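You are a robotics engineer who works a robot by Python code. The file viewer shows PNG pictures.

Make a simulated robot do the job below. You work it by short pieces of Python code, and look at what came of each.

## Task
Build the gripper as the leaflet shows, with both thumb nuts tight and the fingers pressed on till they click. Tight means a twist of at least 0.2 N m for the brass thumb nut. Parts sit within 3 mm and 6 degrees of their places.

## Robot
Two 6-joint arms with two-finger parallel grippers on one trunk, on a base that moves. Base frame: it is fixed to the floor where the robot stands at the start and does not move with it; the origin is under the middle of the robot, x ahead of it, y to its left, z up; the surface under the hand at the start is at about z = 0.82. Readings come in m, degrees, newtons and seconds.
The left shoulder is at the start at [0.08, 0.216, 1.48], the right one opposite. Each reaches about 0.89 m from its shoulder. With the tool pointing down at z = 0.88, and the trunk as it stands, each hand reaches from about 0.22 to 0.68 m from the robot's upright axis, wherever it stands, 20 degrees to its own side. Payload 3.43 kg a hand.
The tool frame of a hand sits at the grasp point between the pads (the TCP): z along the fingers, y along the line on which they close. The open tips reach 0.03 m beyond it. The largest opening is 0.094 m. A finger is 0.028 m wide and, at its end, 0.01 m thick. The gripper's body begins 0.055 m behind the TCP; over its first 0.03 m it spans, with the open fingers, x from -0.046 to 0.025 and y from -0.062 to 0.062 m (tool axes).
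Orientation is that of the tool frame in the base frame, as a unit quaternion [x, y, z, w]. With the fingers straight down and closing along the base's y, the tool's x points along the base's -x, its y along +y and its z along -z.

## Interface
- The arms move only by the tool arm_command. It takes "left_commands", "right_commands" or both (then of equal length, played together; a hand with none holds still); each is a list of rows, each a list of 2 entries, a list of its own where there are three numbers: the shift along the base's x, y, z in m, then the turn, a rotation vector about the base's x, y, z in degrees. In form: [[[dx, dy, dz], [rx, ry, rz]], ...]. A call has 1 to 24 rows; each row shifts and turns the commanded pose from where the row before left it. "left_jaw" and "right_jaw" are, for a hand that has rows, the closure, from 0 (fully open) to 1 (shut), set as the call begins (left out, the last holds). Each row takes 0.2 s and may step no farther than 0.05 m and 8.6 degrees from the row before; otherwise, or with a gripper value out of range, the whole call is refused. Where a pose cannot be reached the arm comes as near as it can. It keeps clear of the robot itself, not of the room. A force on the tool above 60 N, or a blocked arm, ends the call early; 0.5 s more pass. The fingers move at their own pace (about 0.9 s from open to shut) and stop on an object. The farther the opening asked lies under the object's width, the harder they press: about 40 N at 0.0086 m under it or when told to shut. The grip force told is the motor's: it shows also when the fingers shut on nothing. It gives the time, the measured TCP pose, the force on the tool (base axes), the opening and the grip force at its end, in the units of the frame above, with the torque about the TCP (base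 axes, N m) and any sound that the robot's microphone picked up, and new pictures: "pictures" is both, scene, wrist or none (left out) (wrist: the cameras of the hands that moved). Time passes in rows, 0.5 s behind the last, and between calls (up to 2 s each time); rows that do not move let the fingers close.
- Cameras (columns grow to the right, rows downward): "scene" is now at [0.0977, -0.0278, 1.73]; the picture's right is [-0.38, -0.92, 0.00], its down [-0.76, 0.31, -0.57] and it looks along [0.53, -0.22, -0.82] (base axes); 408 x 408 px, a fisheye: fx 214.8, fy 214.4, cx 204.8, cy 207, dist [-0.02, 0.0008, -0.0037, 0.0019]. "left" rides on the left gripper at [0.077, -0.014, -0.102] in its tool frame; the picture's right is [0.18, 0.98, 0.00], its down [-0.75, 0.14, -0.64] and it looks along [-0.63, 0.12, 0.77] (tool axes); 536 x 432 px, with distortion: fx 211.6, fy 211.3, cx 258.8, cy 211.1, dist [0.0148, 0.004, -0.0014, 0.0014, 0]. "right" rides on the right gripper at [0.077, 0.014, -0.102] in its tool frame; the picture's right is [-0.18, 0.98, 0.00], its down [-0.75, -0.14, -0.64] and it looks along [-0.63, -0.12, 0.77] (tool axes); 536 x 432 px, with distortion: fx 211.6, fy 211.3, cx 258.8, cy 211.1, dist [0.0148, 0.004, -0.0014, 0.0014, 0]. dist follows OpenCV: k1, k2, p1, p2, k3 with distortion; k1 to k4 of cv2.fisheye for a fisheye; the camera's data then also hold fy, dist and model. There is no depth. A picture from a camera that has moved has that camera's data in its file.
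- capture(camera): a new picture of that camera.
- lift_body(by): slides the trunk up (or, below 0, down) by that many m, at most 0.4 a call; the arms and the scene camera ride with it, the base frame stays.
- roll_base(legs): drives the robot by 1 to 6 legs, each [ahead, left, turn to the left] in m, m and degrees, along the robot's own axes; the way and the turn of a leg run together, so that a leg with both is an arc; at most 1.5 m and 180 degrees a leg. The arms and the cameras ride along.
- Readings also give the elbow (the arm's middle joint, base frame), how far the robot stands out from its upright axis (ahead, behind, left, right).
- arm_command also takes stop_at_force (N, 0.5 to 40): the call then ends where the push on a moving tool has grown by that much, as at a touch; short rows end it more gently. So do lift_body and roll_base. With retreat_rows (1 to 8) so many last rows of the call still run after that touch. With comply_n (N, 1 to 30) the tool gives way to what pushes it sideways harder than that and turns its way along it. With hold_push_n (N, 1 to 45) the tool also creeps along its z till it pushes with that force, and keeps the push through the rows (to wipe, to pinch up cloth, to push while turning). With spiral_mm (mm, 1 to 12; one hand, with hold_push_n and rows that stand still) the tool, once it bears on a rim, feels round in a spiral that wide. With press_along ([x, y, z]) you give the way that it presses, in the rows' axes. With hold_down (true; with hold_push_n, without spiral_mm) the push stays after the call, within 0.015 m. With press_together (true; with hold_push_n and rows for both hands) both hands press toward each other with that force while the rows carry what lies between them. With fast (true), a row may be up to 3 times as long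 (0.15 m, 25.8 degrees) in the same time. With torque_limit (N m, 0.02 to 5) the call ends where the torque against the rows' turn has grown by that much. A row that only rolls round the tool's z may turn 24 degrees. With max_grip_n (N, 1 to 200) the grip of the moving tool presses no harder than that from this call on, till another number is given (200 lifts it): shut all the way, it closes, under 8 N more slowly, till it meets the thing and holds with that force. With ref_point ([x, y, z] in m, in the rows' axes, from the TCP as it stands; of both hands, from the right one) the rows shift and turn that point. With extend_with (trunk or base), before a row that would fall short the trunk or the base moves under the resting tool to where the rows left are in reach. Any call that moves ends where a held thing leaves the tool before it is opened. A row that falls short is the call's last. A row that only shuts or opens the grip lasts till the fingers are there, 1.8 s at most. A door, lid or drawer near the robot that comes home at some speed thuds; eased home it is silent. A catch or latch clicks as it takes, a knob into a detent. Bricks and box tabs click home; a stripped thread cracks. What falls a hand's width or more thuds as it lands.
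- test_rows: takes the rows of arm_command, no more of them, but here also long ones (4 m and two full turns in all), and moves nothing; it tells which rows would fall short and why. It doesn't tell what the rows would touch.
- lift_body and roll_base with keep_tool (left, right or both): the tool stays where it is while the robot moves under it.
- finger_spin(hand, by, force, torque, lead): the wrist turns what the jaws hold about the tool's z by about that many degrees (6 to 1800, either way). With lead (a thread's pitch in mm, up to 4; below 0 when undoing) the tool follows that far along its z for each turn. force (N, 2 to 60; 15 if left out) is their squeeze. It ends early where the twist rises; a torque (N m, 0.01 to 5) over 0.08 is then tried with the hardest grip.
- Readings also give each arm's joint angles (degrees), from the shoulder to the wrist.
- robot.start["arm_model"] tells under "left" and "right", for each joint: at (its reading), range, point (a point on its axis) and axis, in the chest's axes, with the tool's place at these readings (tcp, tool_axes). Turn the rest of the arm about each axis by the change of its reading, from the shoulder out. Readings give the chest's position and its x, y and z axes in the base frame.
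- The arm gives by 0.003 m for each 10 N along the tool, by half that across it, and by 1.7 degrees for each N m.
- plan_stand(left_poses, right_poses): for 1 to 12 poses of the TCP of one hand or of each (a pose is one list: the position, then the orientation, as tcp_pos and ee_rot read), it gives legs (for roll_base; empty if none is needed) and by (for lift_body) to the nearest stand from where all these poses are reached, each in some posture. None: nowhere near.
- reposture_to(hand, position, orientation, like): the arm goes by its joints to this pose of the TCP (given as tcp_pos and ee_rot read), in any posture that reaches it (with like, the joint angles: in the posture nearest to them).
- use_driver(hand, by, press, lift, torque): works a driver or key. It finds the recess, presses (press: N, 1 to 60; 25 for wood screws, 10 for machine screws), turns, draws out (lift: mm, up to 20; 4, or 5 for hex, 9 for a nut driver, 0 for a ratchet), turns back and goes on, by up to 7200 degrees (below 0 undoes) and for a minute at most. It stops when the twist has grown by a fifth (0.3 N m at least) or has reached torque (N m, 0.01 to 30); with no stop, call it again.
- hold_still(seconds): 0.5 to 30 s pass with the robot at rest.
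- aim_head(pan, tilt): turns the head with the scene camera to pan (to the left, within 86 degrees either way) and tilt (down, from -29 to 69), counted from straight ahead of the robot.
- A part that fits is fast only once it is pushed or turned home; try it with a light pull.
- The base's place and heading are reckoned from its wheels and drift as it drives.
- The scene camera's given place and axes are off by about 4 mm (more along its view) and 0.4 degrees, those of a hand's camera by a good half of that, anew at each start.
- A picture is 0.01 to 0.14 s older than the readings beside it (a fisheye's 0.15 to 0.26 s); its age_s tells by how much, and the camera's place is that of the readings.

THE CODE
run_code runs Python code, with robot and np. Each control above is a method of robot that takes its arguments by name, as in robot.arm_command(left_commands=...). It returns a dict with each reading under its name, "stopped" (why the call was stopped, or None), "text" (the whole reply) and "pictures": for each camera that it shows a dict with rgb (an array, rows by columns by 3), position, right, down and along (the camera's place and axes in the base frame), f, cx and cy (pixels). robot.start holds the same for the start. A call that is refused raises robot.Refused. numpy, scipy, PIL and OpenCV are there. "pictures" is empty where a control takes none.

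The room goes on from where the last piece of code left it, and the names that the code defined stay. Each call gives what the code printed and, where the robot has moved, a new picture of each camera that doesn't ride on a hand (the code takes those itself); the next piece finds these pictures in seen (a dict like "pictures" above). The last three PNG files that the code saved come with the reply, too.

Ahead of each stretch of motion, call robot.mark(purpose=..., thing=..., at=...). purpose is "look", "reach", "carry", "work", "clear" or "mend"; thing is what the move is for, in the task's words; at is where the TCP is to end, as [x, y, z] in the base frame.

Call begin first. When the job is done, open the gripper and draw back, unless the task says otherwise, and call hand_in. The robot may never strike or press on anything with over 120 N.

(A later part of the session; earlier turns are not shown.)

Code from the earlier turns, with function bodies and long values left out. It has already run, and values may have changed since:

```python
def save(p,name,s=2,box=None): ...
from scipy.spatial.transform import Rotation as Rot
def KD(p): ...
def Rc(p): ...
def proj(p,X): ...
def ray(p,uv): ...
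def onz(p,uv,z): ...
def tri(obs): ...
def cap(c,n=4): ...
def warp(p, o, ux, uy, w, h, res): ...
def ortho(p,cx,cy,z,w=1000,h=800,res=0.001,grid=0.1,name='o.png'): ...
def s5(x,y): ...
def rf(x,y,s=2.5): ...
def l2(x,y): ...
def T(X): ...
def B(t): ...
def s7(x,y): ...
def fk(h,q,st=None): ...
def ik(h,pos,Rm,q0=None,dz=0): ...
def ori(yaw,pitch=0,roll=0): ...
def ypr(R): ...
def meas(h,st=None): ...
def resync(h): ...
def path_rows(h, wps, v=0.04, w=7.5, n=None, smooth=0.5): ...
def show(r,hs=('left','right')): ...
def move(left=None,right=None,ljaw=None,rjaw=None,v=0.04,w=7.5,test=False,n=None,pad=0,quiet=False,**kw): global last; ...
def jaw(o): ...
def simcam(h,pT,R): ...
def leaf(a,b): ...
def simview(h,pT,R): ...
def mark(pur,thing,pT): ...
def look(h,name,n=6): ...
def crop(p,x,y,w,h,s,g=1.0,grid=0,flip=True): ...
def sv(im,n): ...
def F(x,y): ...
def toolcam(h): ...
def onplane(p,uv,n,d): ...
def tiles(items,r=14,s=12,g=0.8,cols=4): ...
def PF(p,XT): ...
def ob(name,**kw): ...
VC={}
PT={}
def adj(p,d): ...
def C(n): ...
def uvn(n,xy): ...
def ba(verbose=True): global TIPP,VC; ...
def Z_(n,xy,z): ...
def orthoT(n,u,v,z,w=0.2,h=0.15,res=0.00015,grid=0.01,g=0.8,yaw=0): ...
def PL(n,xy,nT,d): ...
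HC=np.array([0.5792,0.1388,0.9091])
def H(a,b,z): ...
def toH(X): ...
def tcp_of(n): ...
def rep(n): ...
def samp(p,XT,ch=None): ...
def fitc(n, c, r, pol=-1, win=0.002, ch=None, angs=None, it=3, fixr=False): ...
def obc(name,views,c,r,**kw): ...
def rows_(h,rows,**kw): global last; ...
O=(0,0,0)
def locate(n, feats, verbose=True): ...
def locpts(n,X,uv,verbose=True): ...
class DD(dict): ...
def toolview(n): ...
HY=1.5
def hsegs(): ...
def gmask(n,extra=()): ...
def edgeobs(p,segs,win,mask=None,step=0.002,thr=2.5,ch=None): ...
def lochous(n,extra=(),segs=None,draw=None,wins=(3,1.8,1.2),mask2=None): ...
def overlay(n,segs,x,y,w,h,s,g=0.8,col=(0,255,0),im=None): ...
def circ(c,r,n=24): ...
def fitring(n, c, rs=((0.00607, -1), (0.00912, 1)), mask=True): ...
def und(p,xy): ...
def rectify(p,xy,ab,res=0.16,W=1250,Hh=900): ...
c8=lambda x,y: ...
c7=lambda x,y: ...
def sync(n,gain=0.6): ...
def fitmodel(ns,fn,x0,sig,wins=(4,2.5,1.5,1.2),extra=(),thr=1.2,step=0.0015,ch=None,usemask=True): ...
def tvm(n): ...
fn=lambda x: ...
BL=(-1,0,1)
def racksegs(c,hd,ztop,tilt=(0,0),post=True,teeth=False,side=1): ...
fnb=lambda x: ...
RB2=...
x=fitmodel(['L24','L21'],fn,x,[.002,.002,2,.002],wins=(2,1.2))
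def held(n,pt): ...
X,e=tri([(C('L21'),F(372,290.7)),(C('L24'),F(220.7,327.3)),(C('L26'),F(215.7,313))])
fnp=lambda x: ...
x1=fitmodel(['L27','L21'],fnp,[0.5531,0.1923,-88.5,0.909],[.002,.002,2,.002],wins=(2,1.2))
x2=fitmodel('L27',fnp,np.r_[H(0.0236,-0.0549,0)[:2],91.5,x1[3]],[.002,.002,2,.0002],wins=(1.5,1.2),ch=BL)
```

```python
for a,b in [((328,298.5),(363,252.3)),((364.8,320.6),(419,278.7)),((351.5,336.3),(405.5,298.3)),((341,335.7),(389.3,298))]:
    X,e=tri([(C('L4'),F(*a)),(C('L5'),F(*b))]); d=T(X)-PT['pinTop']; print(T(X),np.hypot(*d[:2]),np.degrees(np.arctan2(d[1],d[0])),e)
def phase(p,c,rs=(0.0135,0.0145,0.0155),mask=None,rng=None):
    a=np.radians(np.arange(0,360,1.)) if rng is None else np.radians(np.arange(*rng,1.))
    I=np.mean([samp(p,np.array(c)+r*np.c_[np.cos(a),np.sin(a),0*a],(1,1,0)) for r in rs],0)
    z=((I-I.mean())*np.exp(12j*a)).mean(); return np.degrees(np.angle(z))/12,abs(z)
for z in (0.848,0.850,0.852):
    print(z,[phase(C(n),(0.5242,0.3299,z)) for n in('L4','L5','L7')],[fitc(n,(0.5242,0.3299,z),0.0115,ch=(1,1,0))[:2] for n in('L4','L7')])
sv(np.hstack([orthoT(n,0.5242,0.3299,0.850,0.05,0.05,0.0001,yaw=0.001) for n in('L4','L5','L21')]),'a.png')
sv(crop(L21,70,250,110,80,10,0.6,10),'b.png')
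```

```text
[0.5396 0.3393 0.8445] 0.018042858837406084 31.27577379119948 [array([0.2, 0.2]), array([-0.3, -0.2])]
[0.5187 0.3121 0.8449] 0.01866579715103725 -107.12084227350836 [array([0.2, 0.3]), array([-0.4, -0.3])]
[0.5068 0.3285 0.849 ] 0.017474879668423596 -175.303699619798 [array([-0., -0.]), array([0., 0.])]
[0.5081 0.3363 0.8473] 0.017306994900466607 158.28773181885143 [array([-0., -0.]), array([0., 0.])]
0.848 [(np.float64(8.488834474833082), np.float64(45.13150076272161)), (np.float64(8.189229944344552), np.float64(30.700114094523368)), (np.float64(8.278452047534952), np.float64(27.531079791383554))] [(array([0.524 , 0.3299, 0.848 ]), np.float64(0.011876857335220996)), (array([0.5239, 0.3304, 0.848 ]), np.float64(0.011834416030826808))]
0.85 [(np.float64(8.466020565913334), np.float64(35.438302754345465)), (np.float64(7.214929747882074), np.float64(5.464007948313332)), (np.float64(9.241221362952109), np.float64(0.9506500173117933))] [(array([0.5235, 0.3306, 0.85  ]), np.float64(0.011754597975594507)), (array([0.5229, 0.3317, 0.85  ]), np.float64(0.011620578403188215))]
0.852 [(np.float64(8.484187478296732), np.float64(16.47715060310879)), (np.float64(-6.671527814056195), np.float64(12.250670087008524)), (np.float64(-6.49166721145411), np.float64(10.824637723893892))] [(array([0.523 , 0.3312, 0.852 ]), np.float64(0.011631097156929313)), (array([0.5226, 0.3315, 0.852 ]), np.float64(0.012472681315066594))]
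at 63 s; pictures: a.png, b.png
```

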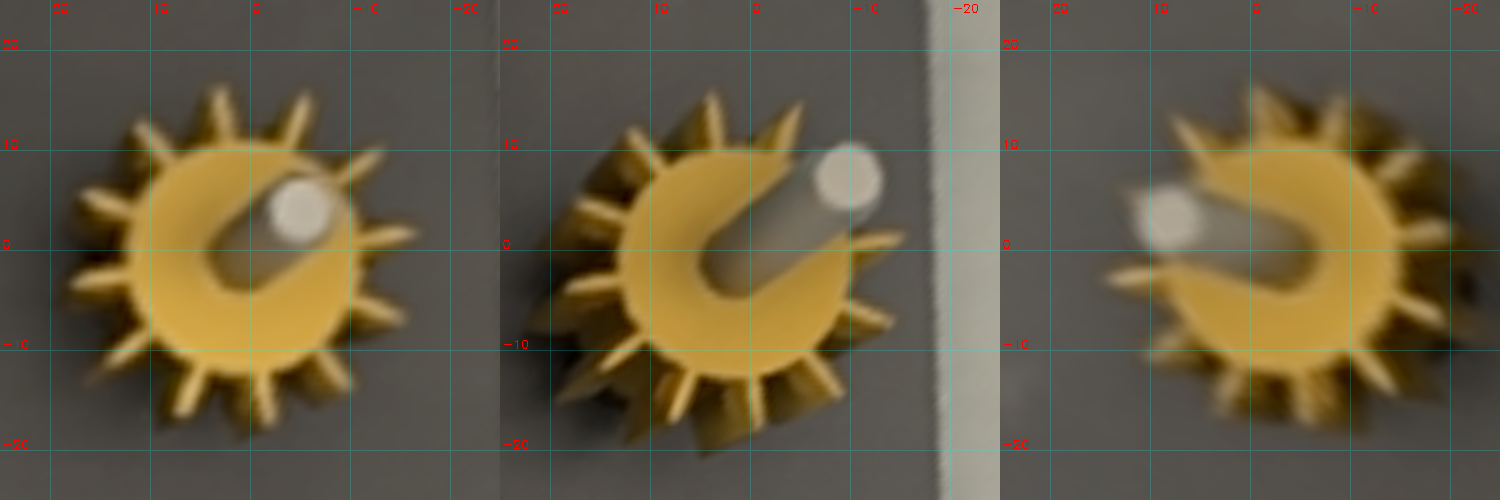

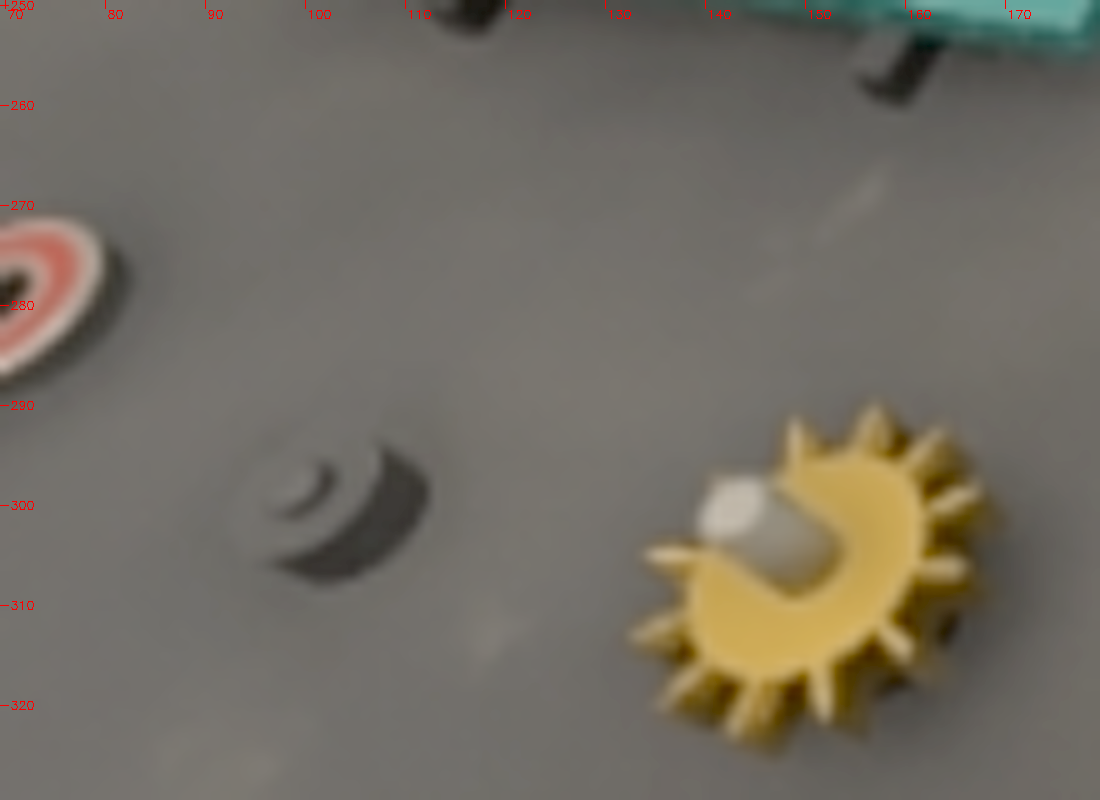

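```python
sync('L27')
wp=[((0.56,0.25,0.975),ori(6)),((0.527,0.322,0.94),ori(8.4)),((0.5242,0.3295,0.90),ori(8.4))]
r=move(left=wp,test=True)
if 'every row' in r['text']:
    mark('reach','the pinion',(0.5242,0.3299,0.881))
    r=move(left=wp,ljaw=jaw(0.024))
    look('left','L28',4); locate('L28',[('brgB',.0107,-1),('scrNL',.0036,-1),('scrNR',.0036,-1)])
    print(fitc('L28',PT['pinTop'],0.0028,win=0.0015,ch=(0,0,1)),phase(C('L28'),(0.5242,0.3299,0.8475),rng=(120,240)))
    sv(crop(L28,100,190,300,150,4.5,0.7,10),'a.png')
```

```text
9 rows; every row is in reach
left T [0.5275 0.3293 0.8996] cmd [0.5242 0.3295 0.9   ] ypr [ 7.95 -0.08 -0.14] F [ 0.2  0.1 -0.6] M [0.05 0.02 0.04] open 0.024 grip 0.1 q [-26.6, 9.2, 0.0, 95.2, 0.2, -104.4, 32.9]
t 65.6 stopped None chest z 1.414 {"left joints allow a turn about the tool's z of": [200.0, -130.0]}
L28 vc [-0.31  0.46 -0.11 -0.02 -0.01 -0.  ] res [ 0.3 -0.1 -0.1  0.1 -0.1  0. ]
L28 tcp from cam [0.5265 0.329  0.9011] err [ 2.2542 -0.4995  1.1323] ypr [ 8.   -0.16 -0.13]
(array([0.5246, 0.3294, 0.8639]), np.float64(0.00312699337843051), 0.16326250005674836) (np.float64(11.180533002609941), np.float64(23.660996729498816))
at 66 s; pictures: scene, a.png
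```

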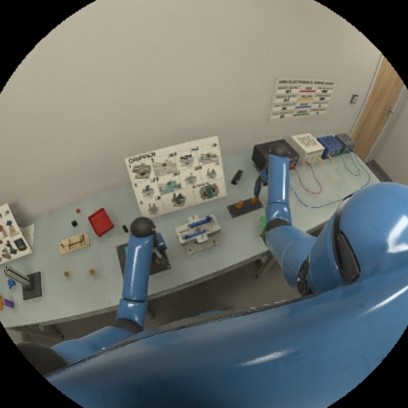

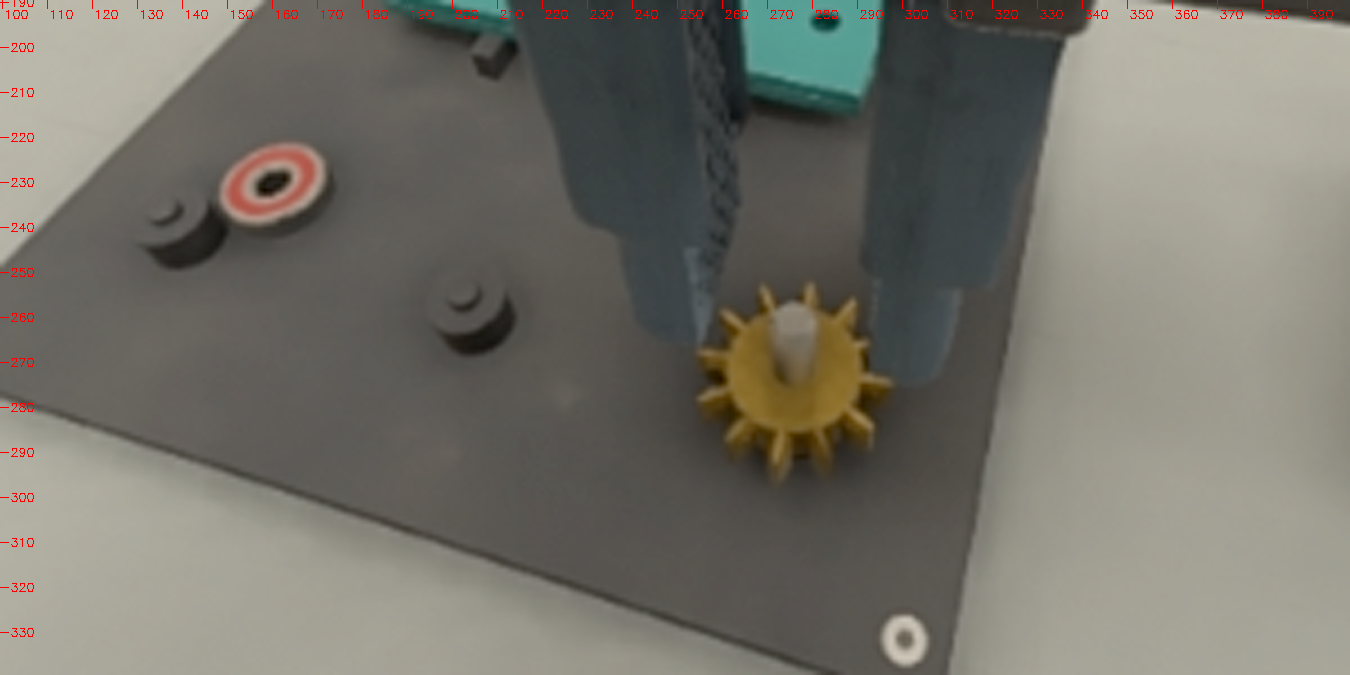

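```python
print(phase(C('L28'),(0.5242,0.3297,0.8472)),fitc('L28',(0.5242,0.3299,0.8477),0.0118,ch=(1,1,-1)))
sync('L28',0.85)
r=move(left=[((0.5242,0.3297,0.893),ori(8.4)),((0.5242,0.3297,0.8812),ori(8.4))],v=0.009)
look('left','L29',3); locate('L29',[('brgB',.0107,-1),('scrNL',.0036,-1),('scrNR',.0036,-1)])
t,_=tcp_of('L29'); d=np.array([0.5242,0.3297,0.8812])-t; print(d)
r=rows_('left',[((0,d[1]*0.8 if abs(d[1])>0.0006 else 0,0),O),(O,O)],left_jaw=1,max_grip_n=35)
look('left','L30',4)
sv(crop(L30,220,205,120,90,10,0.6,10),'a.png')
```

```text
(np.float64(8.375445969199577), np.float64(22.107485443609256)) (array([0.5242, 0.3294, 0.8477]), np.float64(0.011965388992074937), 0.08844621842593342)
left T [0.523  0.331  0.8796] cmd [0.5242 0.3297 0.8812] ypr [ 8.57 -0.22 -0.06] F [ 0.5 -0.6 -0.2] M [-0.01  0.03  0.04] open 0.024 grip 0.1 q [-26.6, 8.1, 0.0, 92.8, 0.1, -101.1, 33.4]
t 66.7 stopped None chest z 1.414 {"left joints allow a turn about the tool's z of": [200.0, -130.0]}
L29 vc [ 0.47 -0.   -0.37 -0.    0.04 -0.04] res [ 0.3  0.  -0.1 -0.1 -0.1  0. ]
L29 tcp from cam [0.5221 0.3309 0.8804] err [-2.1304  1.195  -0.8385] ypr [ 8.48 -0.09  0.01]
[ 0.0021 -0.0012  0.0008]
left T [0.5241 0.3296 0.8802] cmd [0.5242 0.3287 0.8812] ypr [8.42 0.44 0.12] F [ 0.6 -1.2  0.6] M [-0.   -0.04  0.  ] open 0.0064 grip 38.1 q [-26.9, 8.0, 0.0, 93.1, -0.3, -100.6, 33.6]
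t 68.3 stopped None chest z 1.414 {"left joints allow a turn about the tool's z of": [200.0, -130.0]}
at 68 s; pictures: scene, a.png
```

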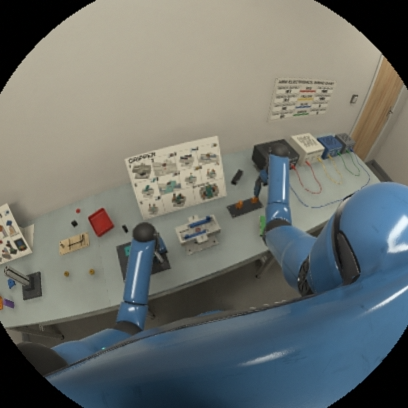

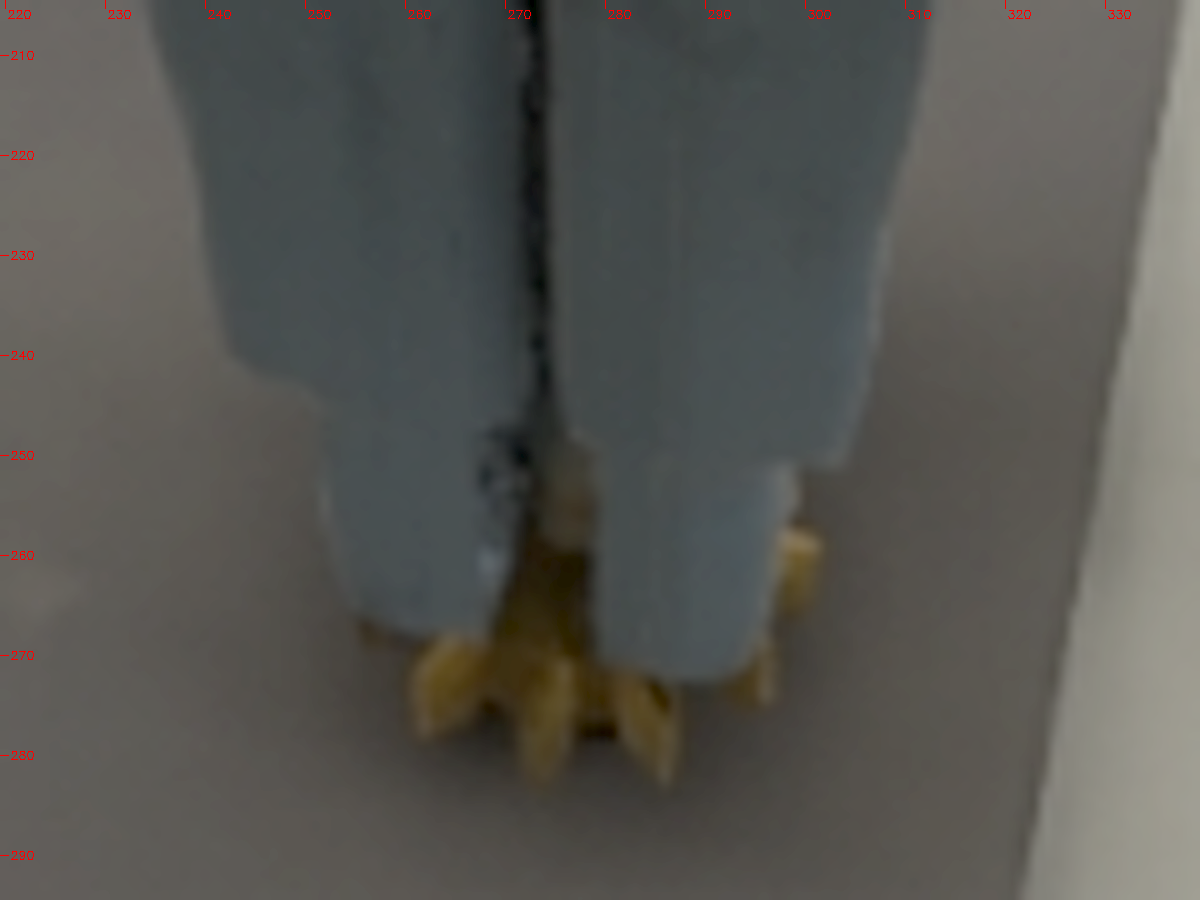

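```python
locate('L30',[('brgB',.0107,-1),('scrNL',.0036,-1),('scrNR',.0036,-1)])
def inhand(n,X):
    t,R=tcp_of(n); return T(ori(0)@R.T@B(np.array(X)-t))
pin_h=inhand('L30',(0.5242,0.3296,0.8477)); print(pin_h, inhand('L30',(0.5242,0.3296,0.8307)))
def gearsegs(c,ph):
    S=[]
    for k in range(12):
        a=np.radians(ph+30*k); d=np.array([np.cos(a),np.sin(a),0]); S+=[(c+0.0119*d,c+0.0174*d-[0,0,0.0012]),(c+0.0174*d-[0,0,0.0012],c+0.0174*d-[0,0,0.008])]
    return S
sync('L30')
wp=[((0.5242,0.3296,0.90),ori(8.4)),((0.527,0.322,0.93),ori(8)),((0.553,0.265,0.975),ori(5)),(H(0,0.05,0.99),ori(2)),(H(0,0.003,0.985),ori(1.5)),(H(0,0,0.962),ori(1.5))]
r=move(left=wp,test=True,v=0.025)
if 'every row' in r['text']:
    mark('carry','the pinion',H(0,0,0.942))
    r=move(left=wp,v=0.025)
    PB=[(-.019,.019,-.019,.019,.03,.045)]
    look('left','L31',4); lochous('L31',PB); print(toH(held('L31',pin_h)))
    sv(np.hstack([overlay(toolview(n),gearsegs(pin_h,0),240,235,75,65,9,g=0.6) for n in('L30','L31')]),'a.png')
    sv(overlay('L31',hsegs(),150,195,260,140,5.5),'b.png')
```

```text
L30 vc [ 0.01  0.09  0.4  -0.01 -0.02 -0.01] res [ 0.3  0.  -0.2 -0.  -0.  -0. ]
L30 tcp from cam [0.523  0.3295 0.8811] err [-1.1933  0.8006 -0.1278] ypr [8.46 0.53 0.07]
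[ 0.0009 -0.0002 -0.0334] [ 0.0007 -0.0002 -0.0504]
13 rows; every row is in reach
left T [0.5816 0.1401 0.962 ] cmd [0.5794 0.1389 0.962 ] ypr [1.72 0.11 0.04] F [-0.4  0.2 -0.7] M [-0.   -0.01 -0.02] open 0.0064 grip 38.2 q [-42.1, 35.6, 0.0, 65.7, 0.0, -101.2, 42.1]
t 71.3 stopped None chest z 1.414 {"left joints allow a turn about the tool's z of": [210.0, -130.0]}
L31 edges 326 med res 0.20 vc [ 0.76 -0.5  -1.77  0.03  0.04 -0.02]
L31 tcp from cam [0.5798 0.1398 0.9619] err [ 0.3625  0.8925 -0.0536] ypr [ 1.7   0.01 -0.01]
[[0.0013 0.0007 0.9286]]
at 71 s; pictures: scene, a.png, b.png
```

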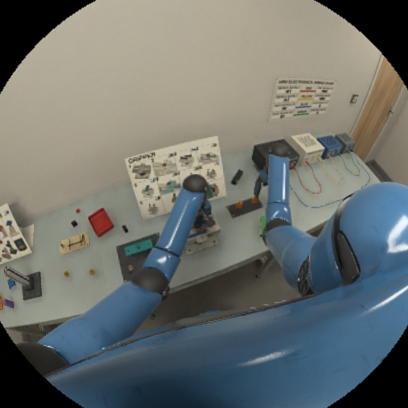

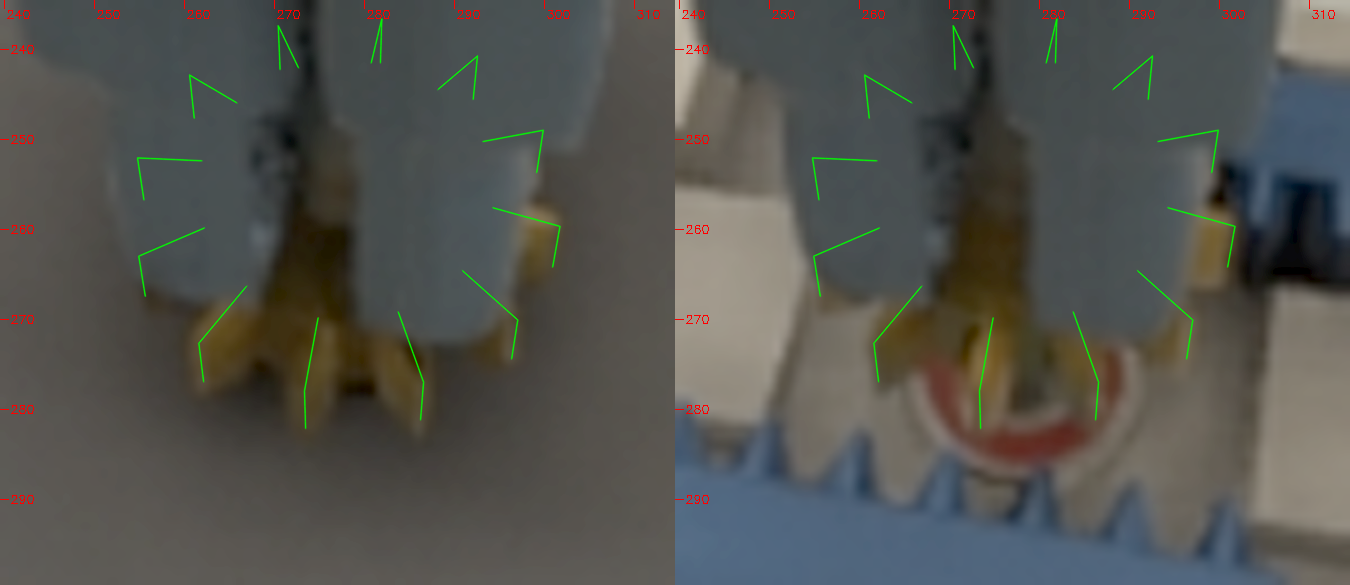

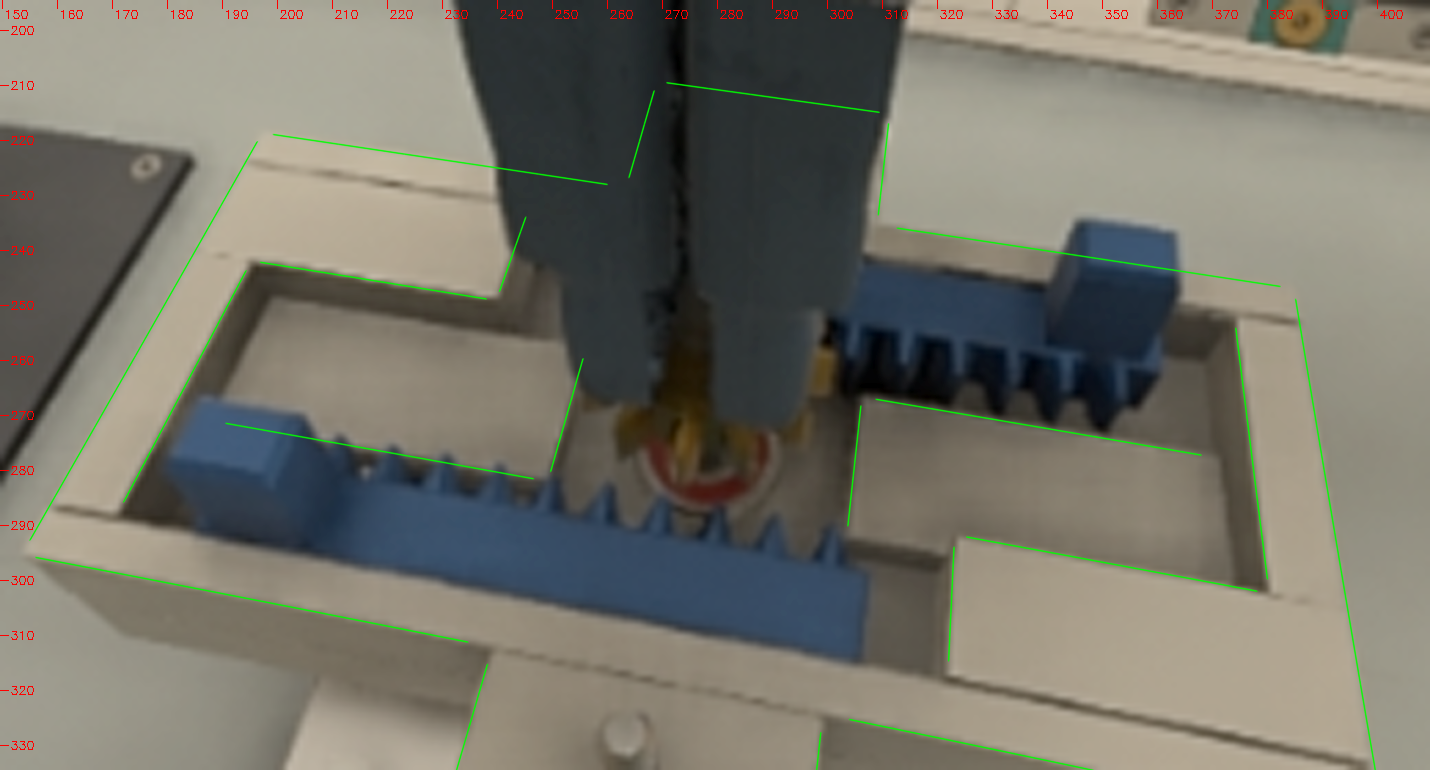

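```python
r=rows_('left',[((-0.0004,-0.0002,-0.002),O),((-0.0004,-0.0002,-0.003),O),((-0.0002,0,-0.002),O),((0,0,-0.0007),O)])
look('left','L32',3); lochous('L32',PB); print(toH(held('L32',pin_h)))
sv(crop(L32,235,235,90,70,10,0.6,10),'a.png')
```

```text
left T [0.5774 0.1396 0.9548] cmd [0.5784 0.1385 0.9543] ypr [ 1.72  0.04 -0.11] F [-0.5  0.6 -1.6] M [-0.06  0.02  0.01] open 0.0064 grip 38.1 q [-42.3, 35.0, 0.0, 65.3, 0.0, -100.2, 42.3]
t 72.4 stopped None chest z 1.414 {"left joints allow a turn about the tool's z of": [210.0, -130.0]}
L32 edges 321 med res 0.20 vc [-1.23 -0.85 -0.87  0.04 -0.01  0.  ]
L32 tcp from cam [0.5767 0.1395 0.9544] err [-1.7251  0.9849  0.0686] ypr [ 1.7   0.21 -0.09]
[[-0.0017  0.0004  0.921 ]]
at 72 s; pictures: scene, a.png
```

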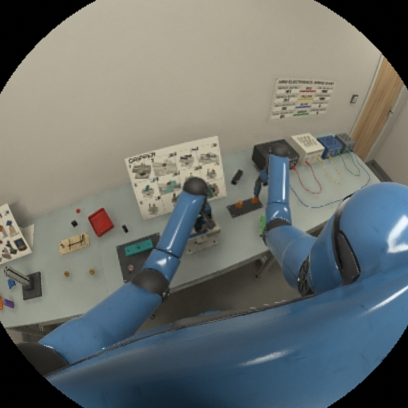

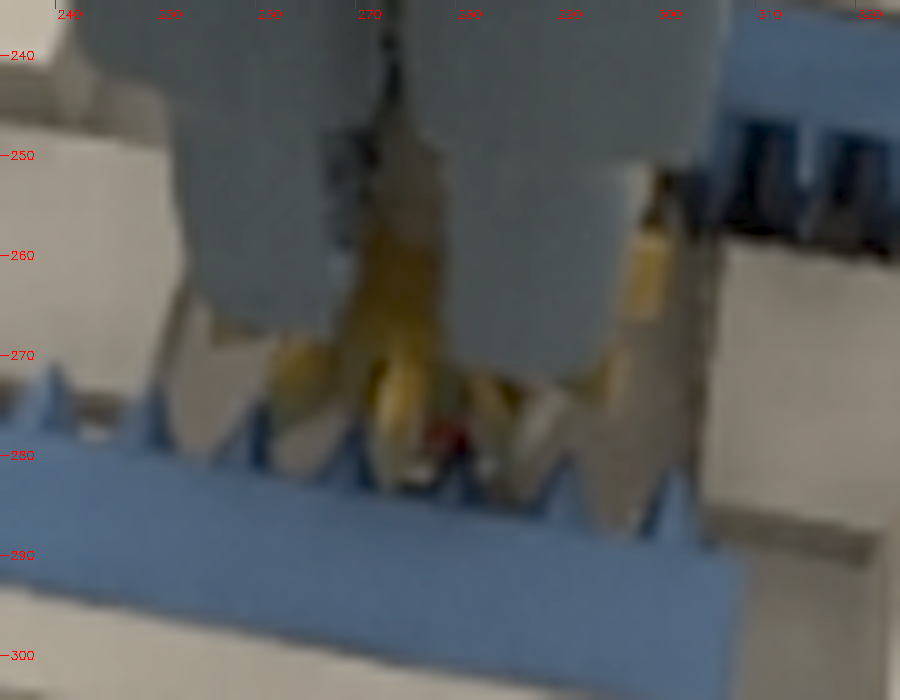

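```python
r=rows_('left',[((0.0005,-0.0001,-0.0005),O),((0.0004,-0.0001,-0.0007),O)]+[((0,0,-0.001),O)]*15,stop_at_force=3)
look('left','L33',3); lochous('L33',PB); print(toH(held('L33',pin_h)))
sv(overlay('L33',racksegs(H(-0.0245,0.0542,0),-88.5,0.909,teeth=True)+racksegs(H(0.0241,-0.0543,0),91.5,0.909,teeth=True,side=-1),165,205,215,100,6.5,g=0.6),'a.png')
```

```text
left T [0.5792 0.1396 0.942 ] cmd [0.5797 0.1393 0.9423] ypr [ 1.72  0.15 -0.07] F [ 0.9 -0.5  0.4] M [-0.03 -0.08  0.  ] open 0.0064 grip 37.9 q [-42.3, 35.1, 0.0, 63.1, -0.1, -97.9, 42.3]
t 75.6 stopped stopped in row 13 (left hand): the force on the tool changed by as much as was asked; the commanded pose now lies on the row's line, as far along as the tool got chest z 1.414 {"left joints allow a turn about the tool's z of": [210.0, -130.0], 'stopped in row 13 (left hand)': "the force on the tool changed by as much as was asked; the commanded pose now lies on the row's line, as far along as the tool got"}
L33 edges 318 med res 0.20 vc [ 0.48 -0.27 -1.05  0.03  0.02 -0.  ]
L33 tcp from cam [0.5779 0.1388 0.9426] err [-1.8394 -0.5158  0.3589] ypr [ 1.72  0.18 -0.08]
[[-0.0006 -0.0002  0.9093]]
at 76 s; pictures: scene, a.png
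```

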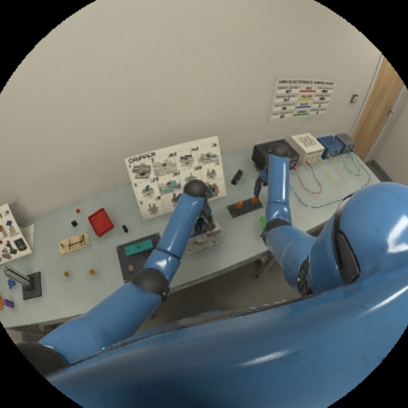

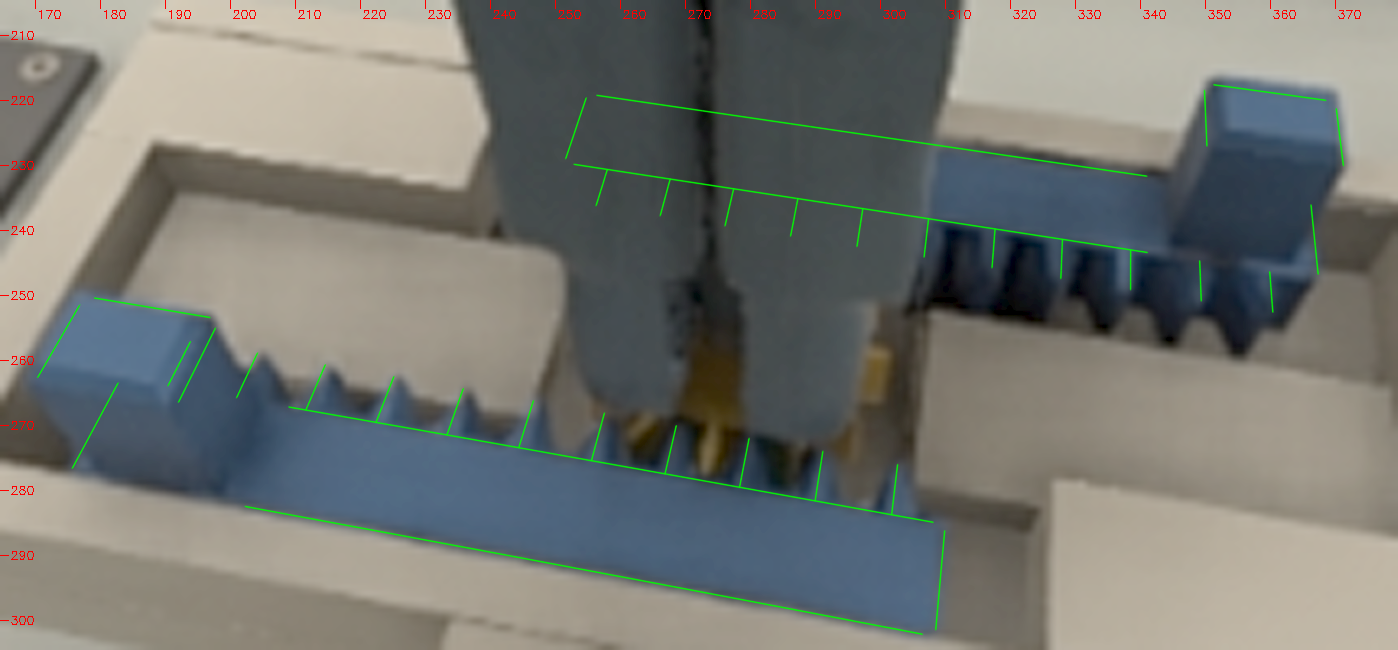

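```python
mark('clear','the pinion',H(0,0,0.975))
sync('L33')
r=rows_('left',[(O,O),(O,O),((0,0,0.004),O),((0,0,0.016),O),((0,0,0.013),O)],left_jaw=jaw(0.056))
look('left','L34',6); lochous('L34')
c,rr,e=fitc('L34',H(0,0,0.909),0.0118,ch=(1,1,-1)); print(toH(c),rr,e, phase(C('L34'),c-[0,0,0.0005]))
c,rr,e=fitc('L34',H(0,0,0.9252),0.0029,win=0.0015,ch=(0,0,1)); print(toH(c),rr,e)
sv(crop(L34,170,220,200,110,7,0.7,10),'a.png')
def covsegs(x,th=None):
    R=Rot.from_euler('ZYX',[x[3],x[4] if len(x)>4 else 0,x[5] if len(x)>5 else 0],degrees=True).as_matrix(); o=np.array(x[:3]); f=lambda s,t,z:o+R@np.array([s,t,z])*1e-3
    S=[(f(-60,s*20.8,0),f(60,s*20.8,0)) for s in(1,-1)]+[(f(s*61.3,-20,0),f(s*61.3,20,0)) for s in(1,-1)]
    for c,r_ in(((48,0,0),3.5),((-48,0,0),3.5),((0,0,0),11.35)):
        S+=[(f(*a),f(*b)) for a,b in circ(np.array(c,float),r_,16)]
    if th: S+=[(f(-60,s*20.8,-th),f(60,s*20.8,-th)) for s in(1,-1)]+[(f(s*61.3,-20,-th),f(s*61.3,20,-th)) for s in(1,-1)]
    return S
xc=fitmodel(['L4','L3','L1'],covsegs,[0.6124,0.3995,0.843,91.7],[.002,.002,.002,2],wins=(1.5,1.2))
sv(np.vstack([overlay('L5',covsegs(xc,8),180,175,140,50,10),overlay('L28',covsegs(xc,8),160,170,140,50,10)]),'b.png')
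print(fitc('L3',PT['covHR'],0.0035,pol=1,win=0.001))
```

```text
left T [0.5757 0.1392 0.9757] cmd [0.5786 0.139  0.9755] ypr [ 1.72 -0.    0.  ] F [-0.5  0.1  0. ] M [-0.01  0.01 -0.01] open 0.056 grip 0.1 q [-42.3, 35.3, 0.0, 68.8, 0.0, -104.1, 42.4]
t 77.8 stopped None chest z 1.414 {"left joints allow a turn about the tool's z of": [210.0, -130.0]}
L34 edges 301 med res 0.20 vc [-0.21  0.28 -0.92  0.01  0.01 -0.02]
L34 tcp from cam [0.5754 0.1398 0.9766] err [-3.1634  0.7626  1.1159] ypr [ 1.71 -0.    0.11]
[[-0.0006  0.      0.909 ]] 0.011994101546457006 0.1108371467806249 (np.float64(2.0449358295172497), np.float64(24.80600811488786))
[[-0.0002  0.0001  0.9252]] 0.003144198723349555 0.09136529763136458
fit [ 0.6125  0.3994  0.8426 91.4971] n 538 med 0.20
(array([0.6135, 0.3515, 0.8428]), np.float64(0.0034192588899793824), 0.07943277357002135)
at 78 s; pictures: scene, a.png, b.png
```

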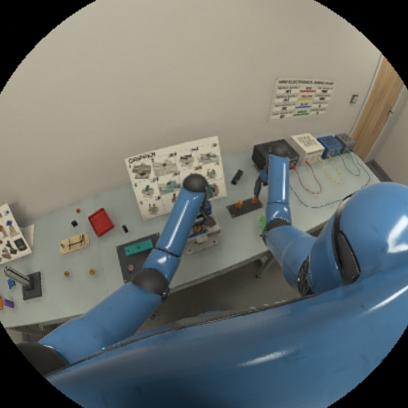

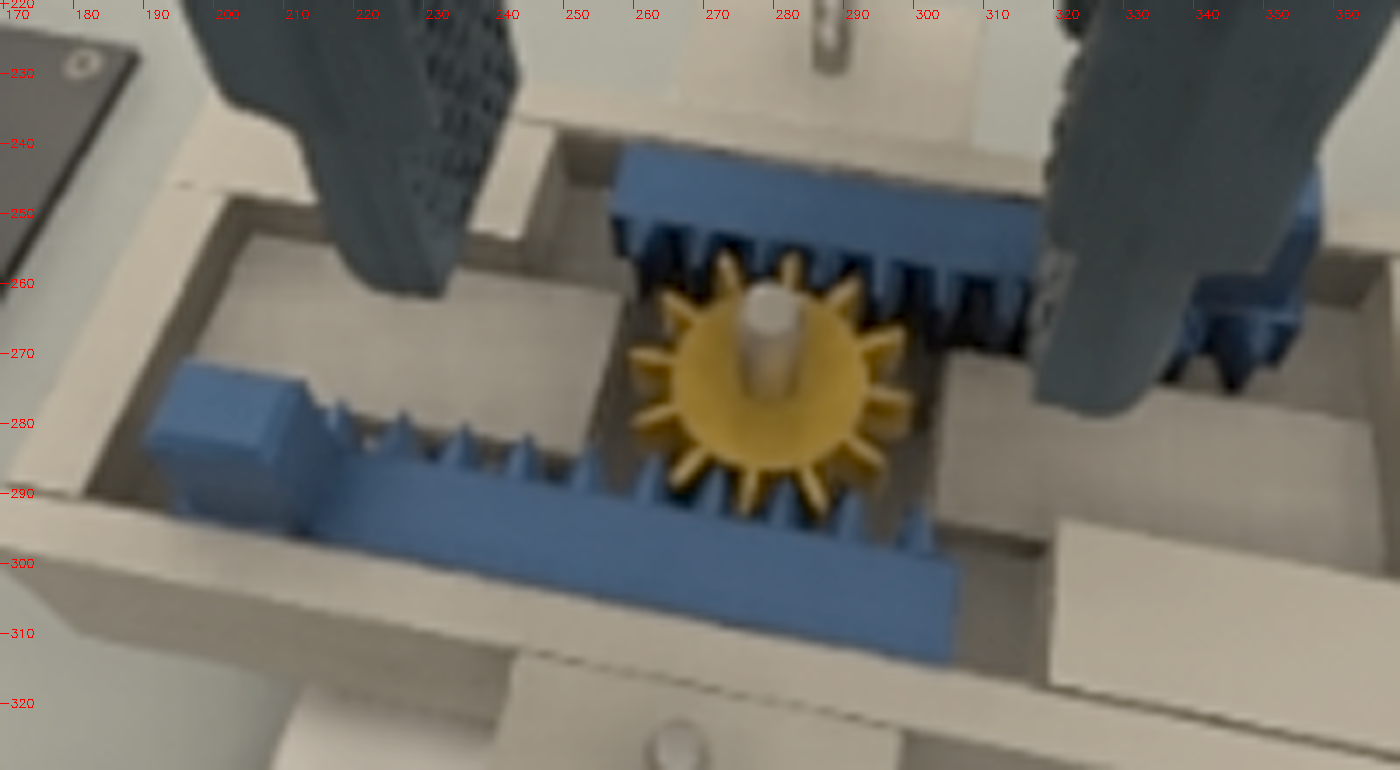

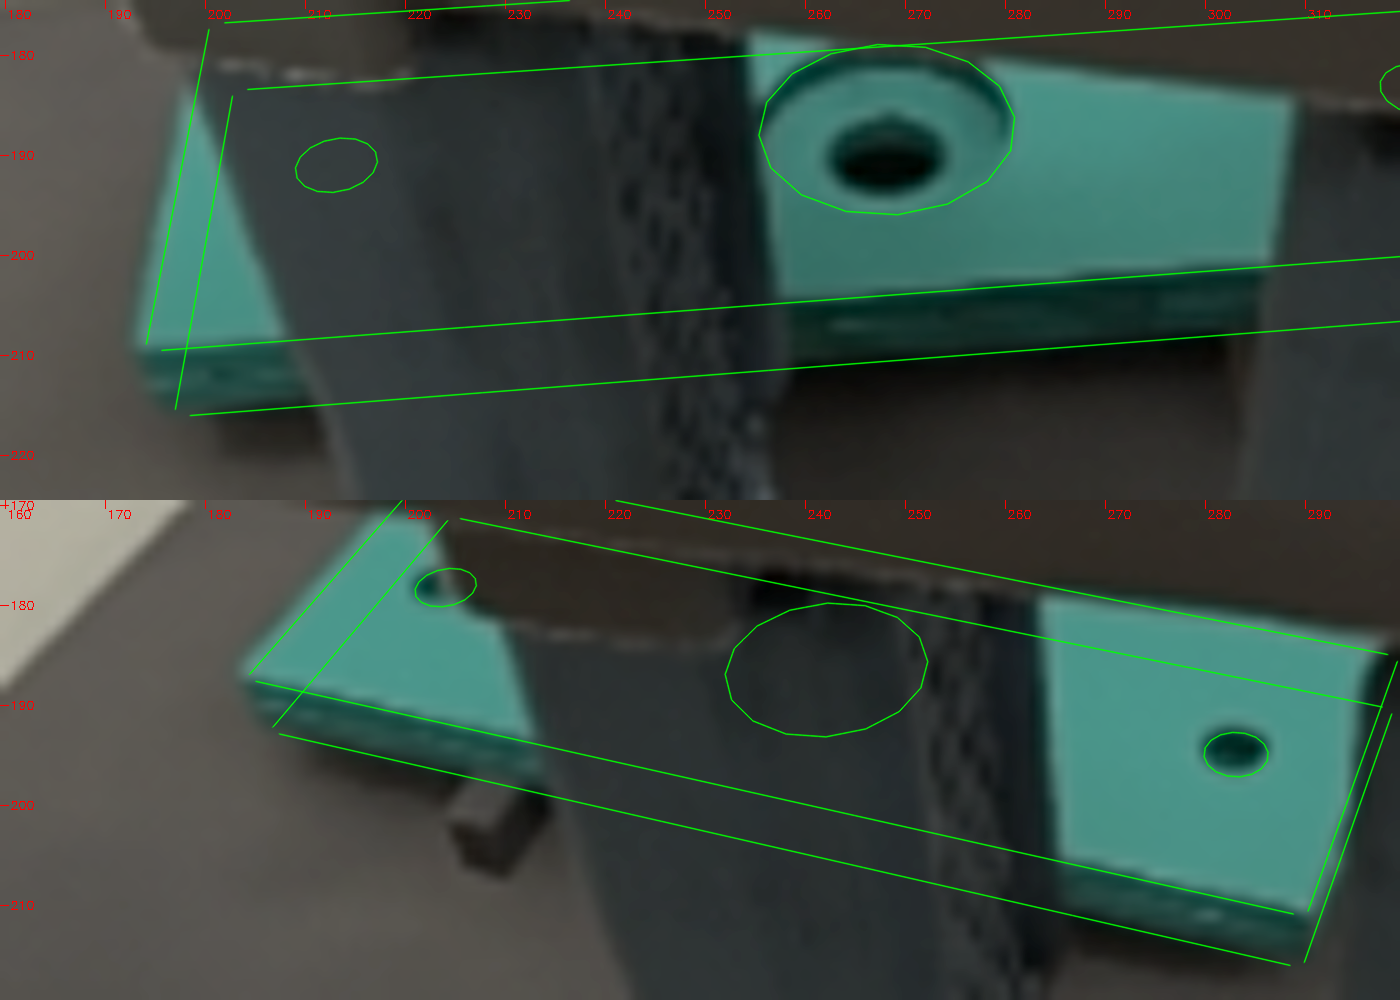

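```python
sync('L34',0.5)
wp=[((0.596,0.28,0.975),ori(-40)),((0.6115,0.388,0.925),ori(-85)),((0.6125,0.3985,0.885),ori(-88.5))]
r=move(left=wp,test=True)
if 'every row' in r['text']:
    mark('reach','the cover',(0.6125,0.3994,0.866))
    r=move(left=wp)
    look('left','L35',4); locate('L35',[('brgB',.0107,-1),('scrNL',.0036,-1),('scrFL',.0036,-1)])
    xc2=fitmodel('L35',covsegs,xc,[.002,.002,.001,2],wins=(2.5,1.5,1.2))
    sv(overlay('L35',covsegs(xc2),160,180,360,190,4),'a.png')
```

```text
14 rows; every row is in reach
left T [0.6128 0.3984 0.8836] cmd [0.6125 0.3985 0.885 ] ypr [-88.41  -0.     0.  ] F [-1.4  0.4 -0.4] M [-0.02  0.05  0.  ] open 0.056 grip 0.1 q [-14.4, 18.6, 0.0, 79.1, 0.0, -97.7, -75.8]
t 81.0 stopped None chest z 1.414 {"left joints allow a turn about the tool's z of": [90.0, -240.0]}
L35 vc [-0.24  1.75 -2.07  0.04 -0.1  -0.03] res [ 3.4 -0.3 -0.6  0.1 -0.   0.2]
L35 tcp from cam [0.6124 0.3987 0.887 ] err [-0.1296  0.18    1.9559] ypr [-88.65   0.1    0.04]
fit [ 0.6111  0.3995  0.8461 91.3072] n 308 med 0.17
at 81 s; pictures: scene, a.png
```

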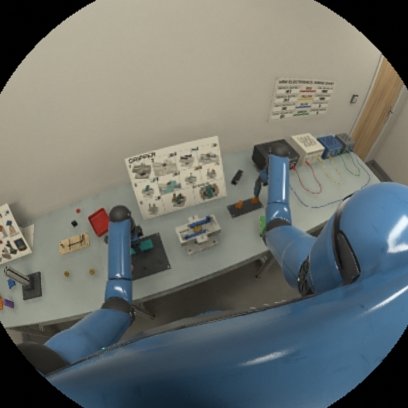

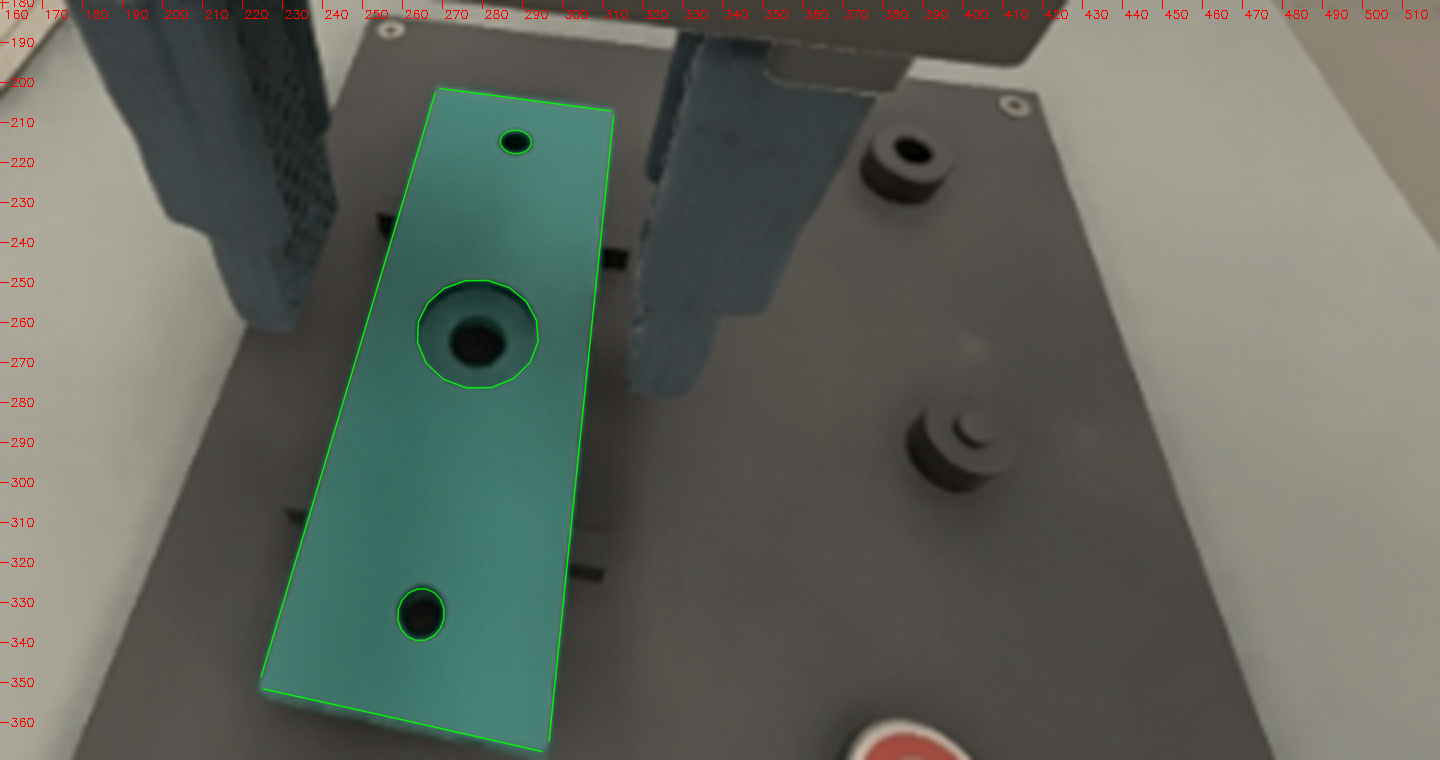

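```python
VC.pop('L35'); locate('L35',[('brgB',.0107,-1),('scrNR',.0036,-1),('scrFR',.0036,-1)])
xc2=fitmodel('L35',covsegs,xc,[.002,.002,.002,2],wins=(2.5,1.5,1.2))
t,_=tcp_of('L35'); d=xc2[:3]+[0,0,0.023]-t; print(d)
r=rows_('left',[((d[0]*0.6,d[1]*0.6,d[2]*0.3),O),((0,0,d[2]*0.5),O),((0,0,d[2]*0.2),O)])
r=rows_('left',[(O,O)],left_jaw=1,max_grip_n=35)
look('left','L36',4)
cov_h=fitmodel([tvm('L36')],covsegs,[0,0,-0.023,0,0,0],[.003,.002,.003,2,1,1],wins=(3,2,1.2))
sv(overlay(toolview('L36'),covsegs(cov_h),180,175,200,200,5),'a.png')
```

```text
L35 vc [ 0.34  0.05 -0.33  0.01  0.09 -0.03] res [-0.2 -0.1  0.6  0.  -0.   0.2]
L35 tcp from cam [0.6133 0.399  0.8846] err [ 0.8127  0.5183 -0.4349] ypr [-88.53   0.1    0.18]
fit [ 0.6121  0.4     0.8441 91.4302] n 308 med 0.12
[-0.0012  0.001  -0.0175]
left T [0.6136 0.3993 0.8663] cmd [0.6118 0.3991 0.8675] ypr [-88.3   -0.1    0.05] F [ 0.   1.1 -0.5] M [-0.01  0.02  0.01] open 0.056 grip 0.1 q [-14.4, 18.6, 0.0, 76.2, 0.0, -94.6, -75.7]
t 81.9 stopped None chest z 1.414 {"left joints allow a turn about the tool's z of": [90.0, -240.0]}
left T [0.6138 0.3992 0.8665] cmd [0.6118 0.3991 0.8675] ypr [-88.3   -0.15  -0.05] F [0.4 0.  0.2] M [-0.02  0.04 -0.03] open 0.0412 grip 30.5 q [-14.4, 18.7, 0.0, 76.1, 0.0, -94.7, -75.7]
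t 83.3 stopped None chest z 1.414 {'left_mean force': [-0.1, 0.16, -0.2], 'right_mean force': [-0.16, -0.24, -0.09], "left joints allow a turn about the tool's z of": [90.0, -240.0]}
fit [-0.0004  0.0002 -0.024  -0.2776  0.3026 -0.1016] n 172 med 0.17
at 83 s; pictures: scene, a.png
```

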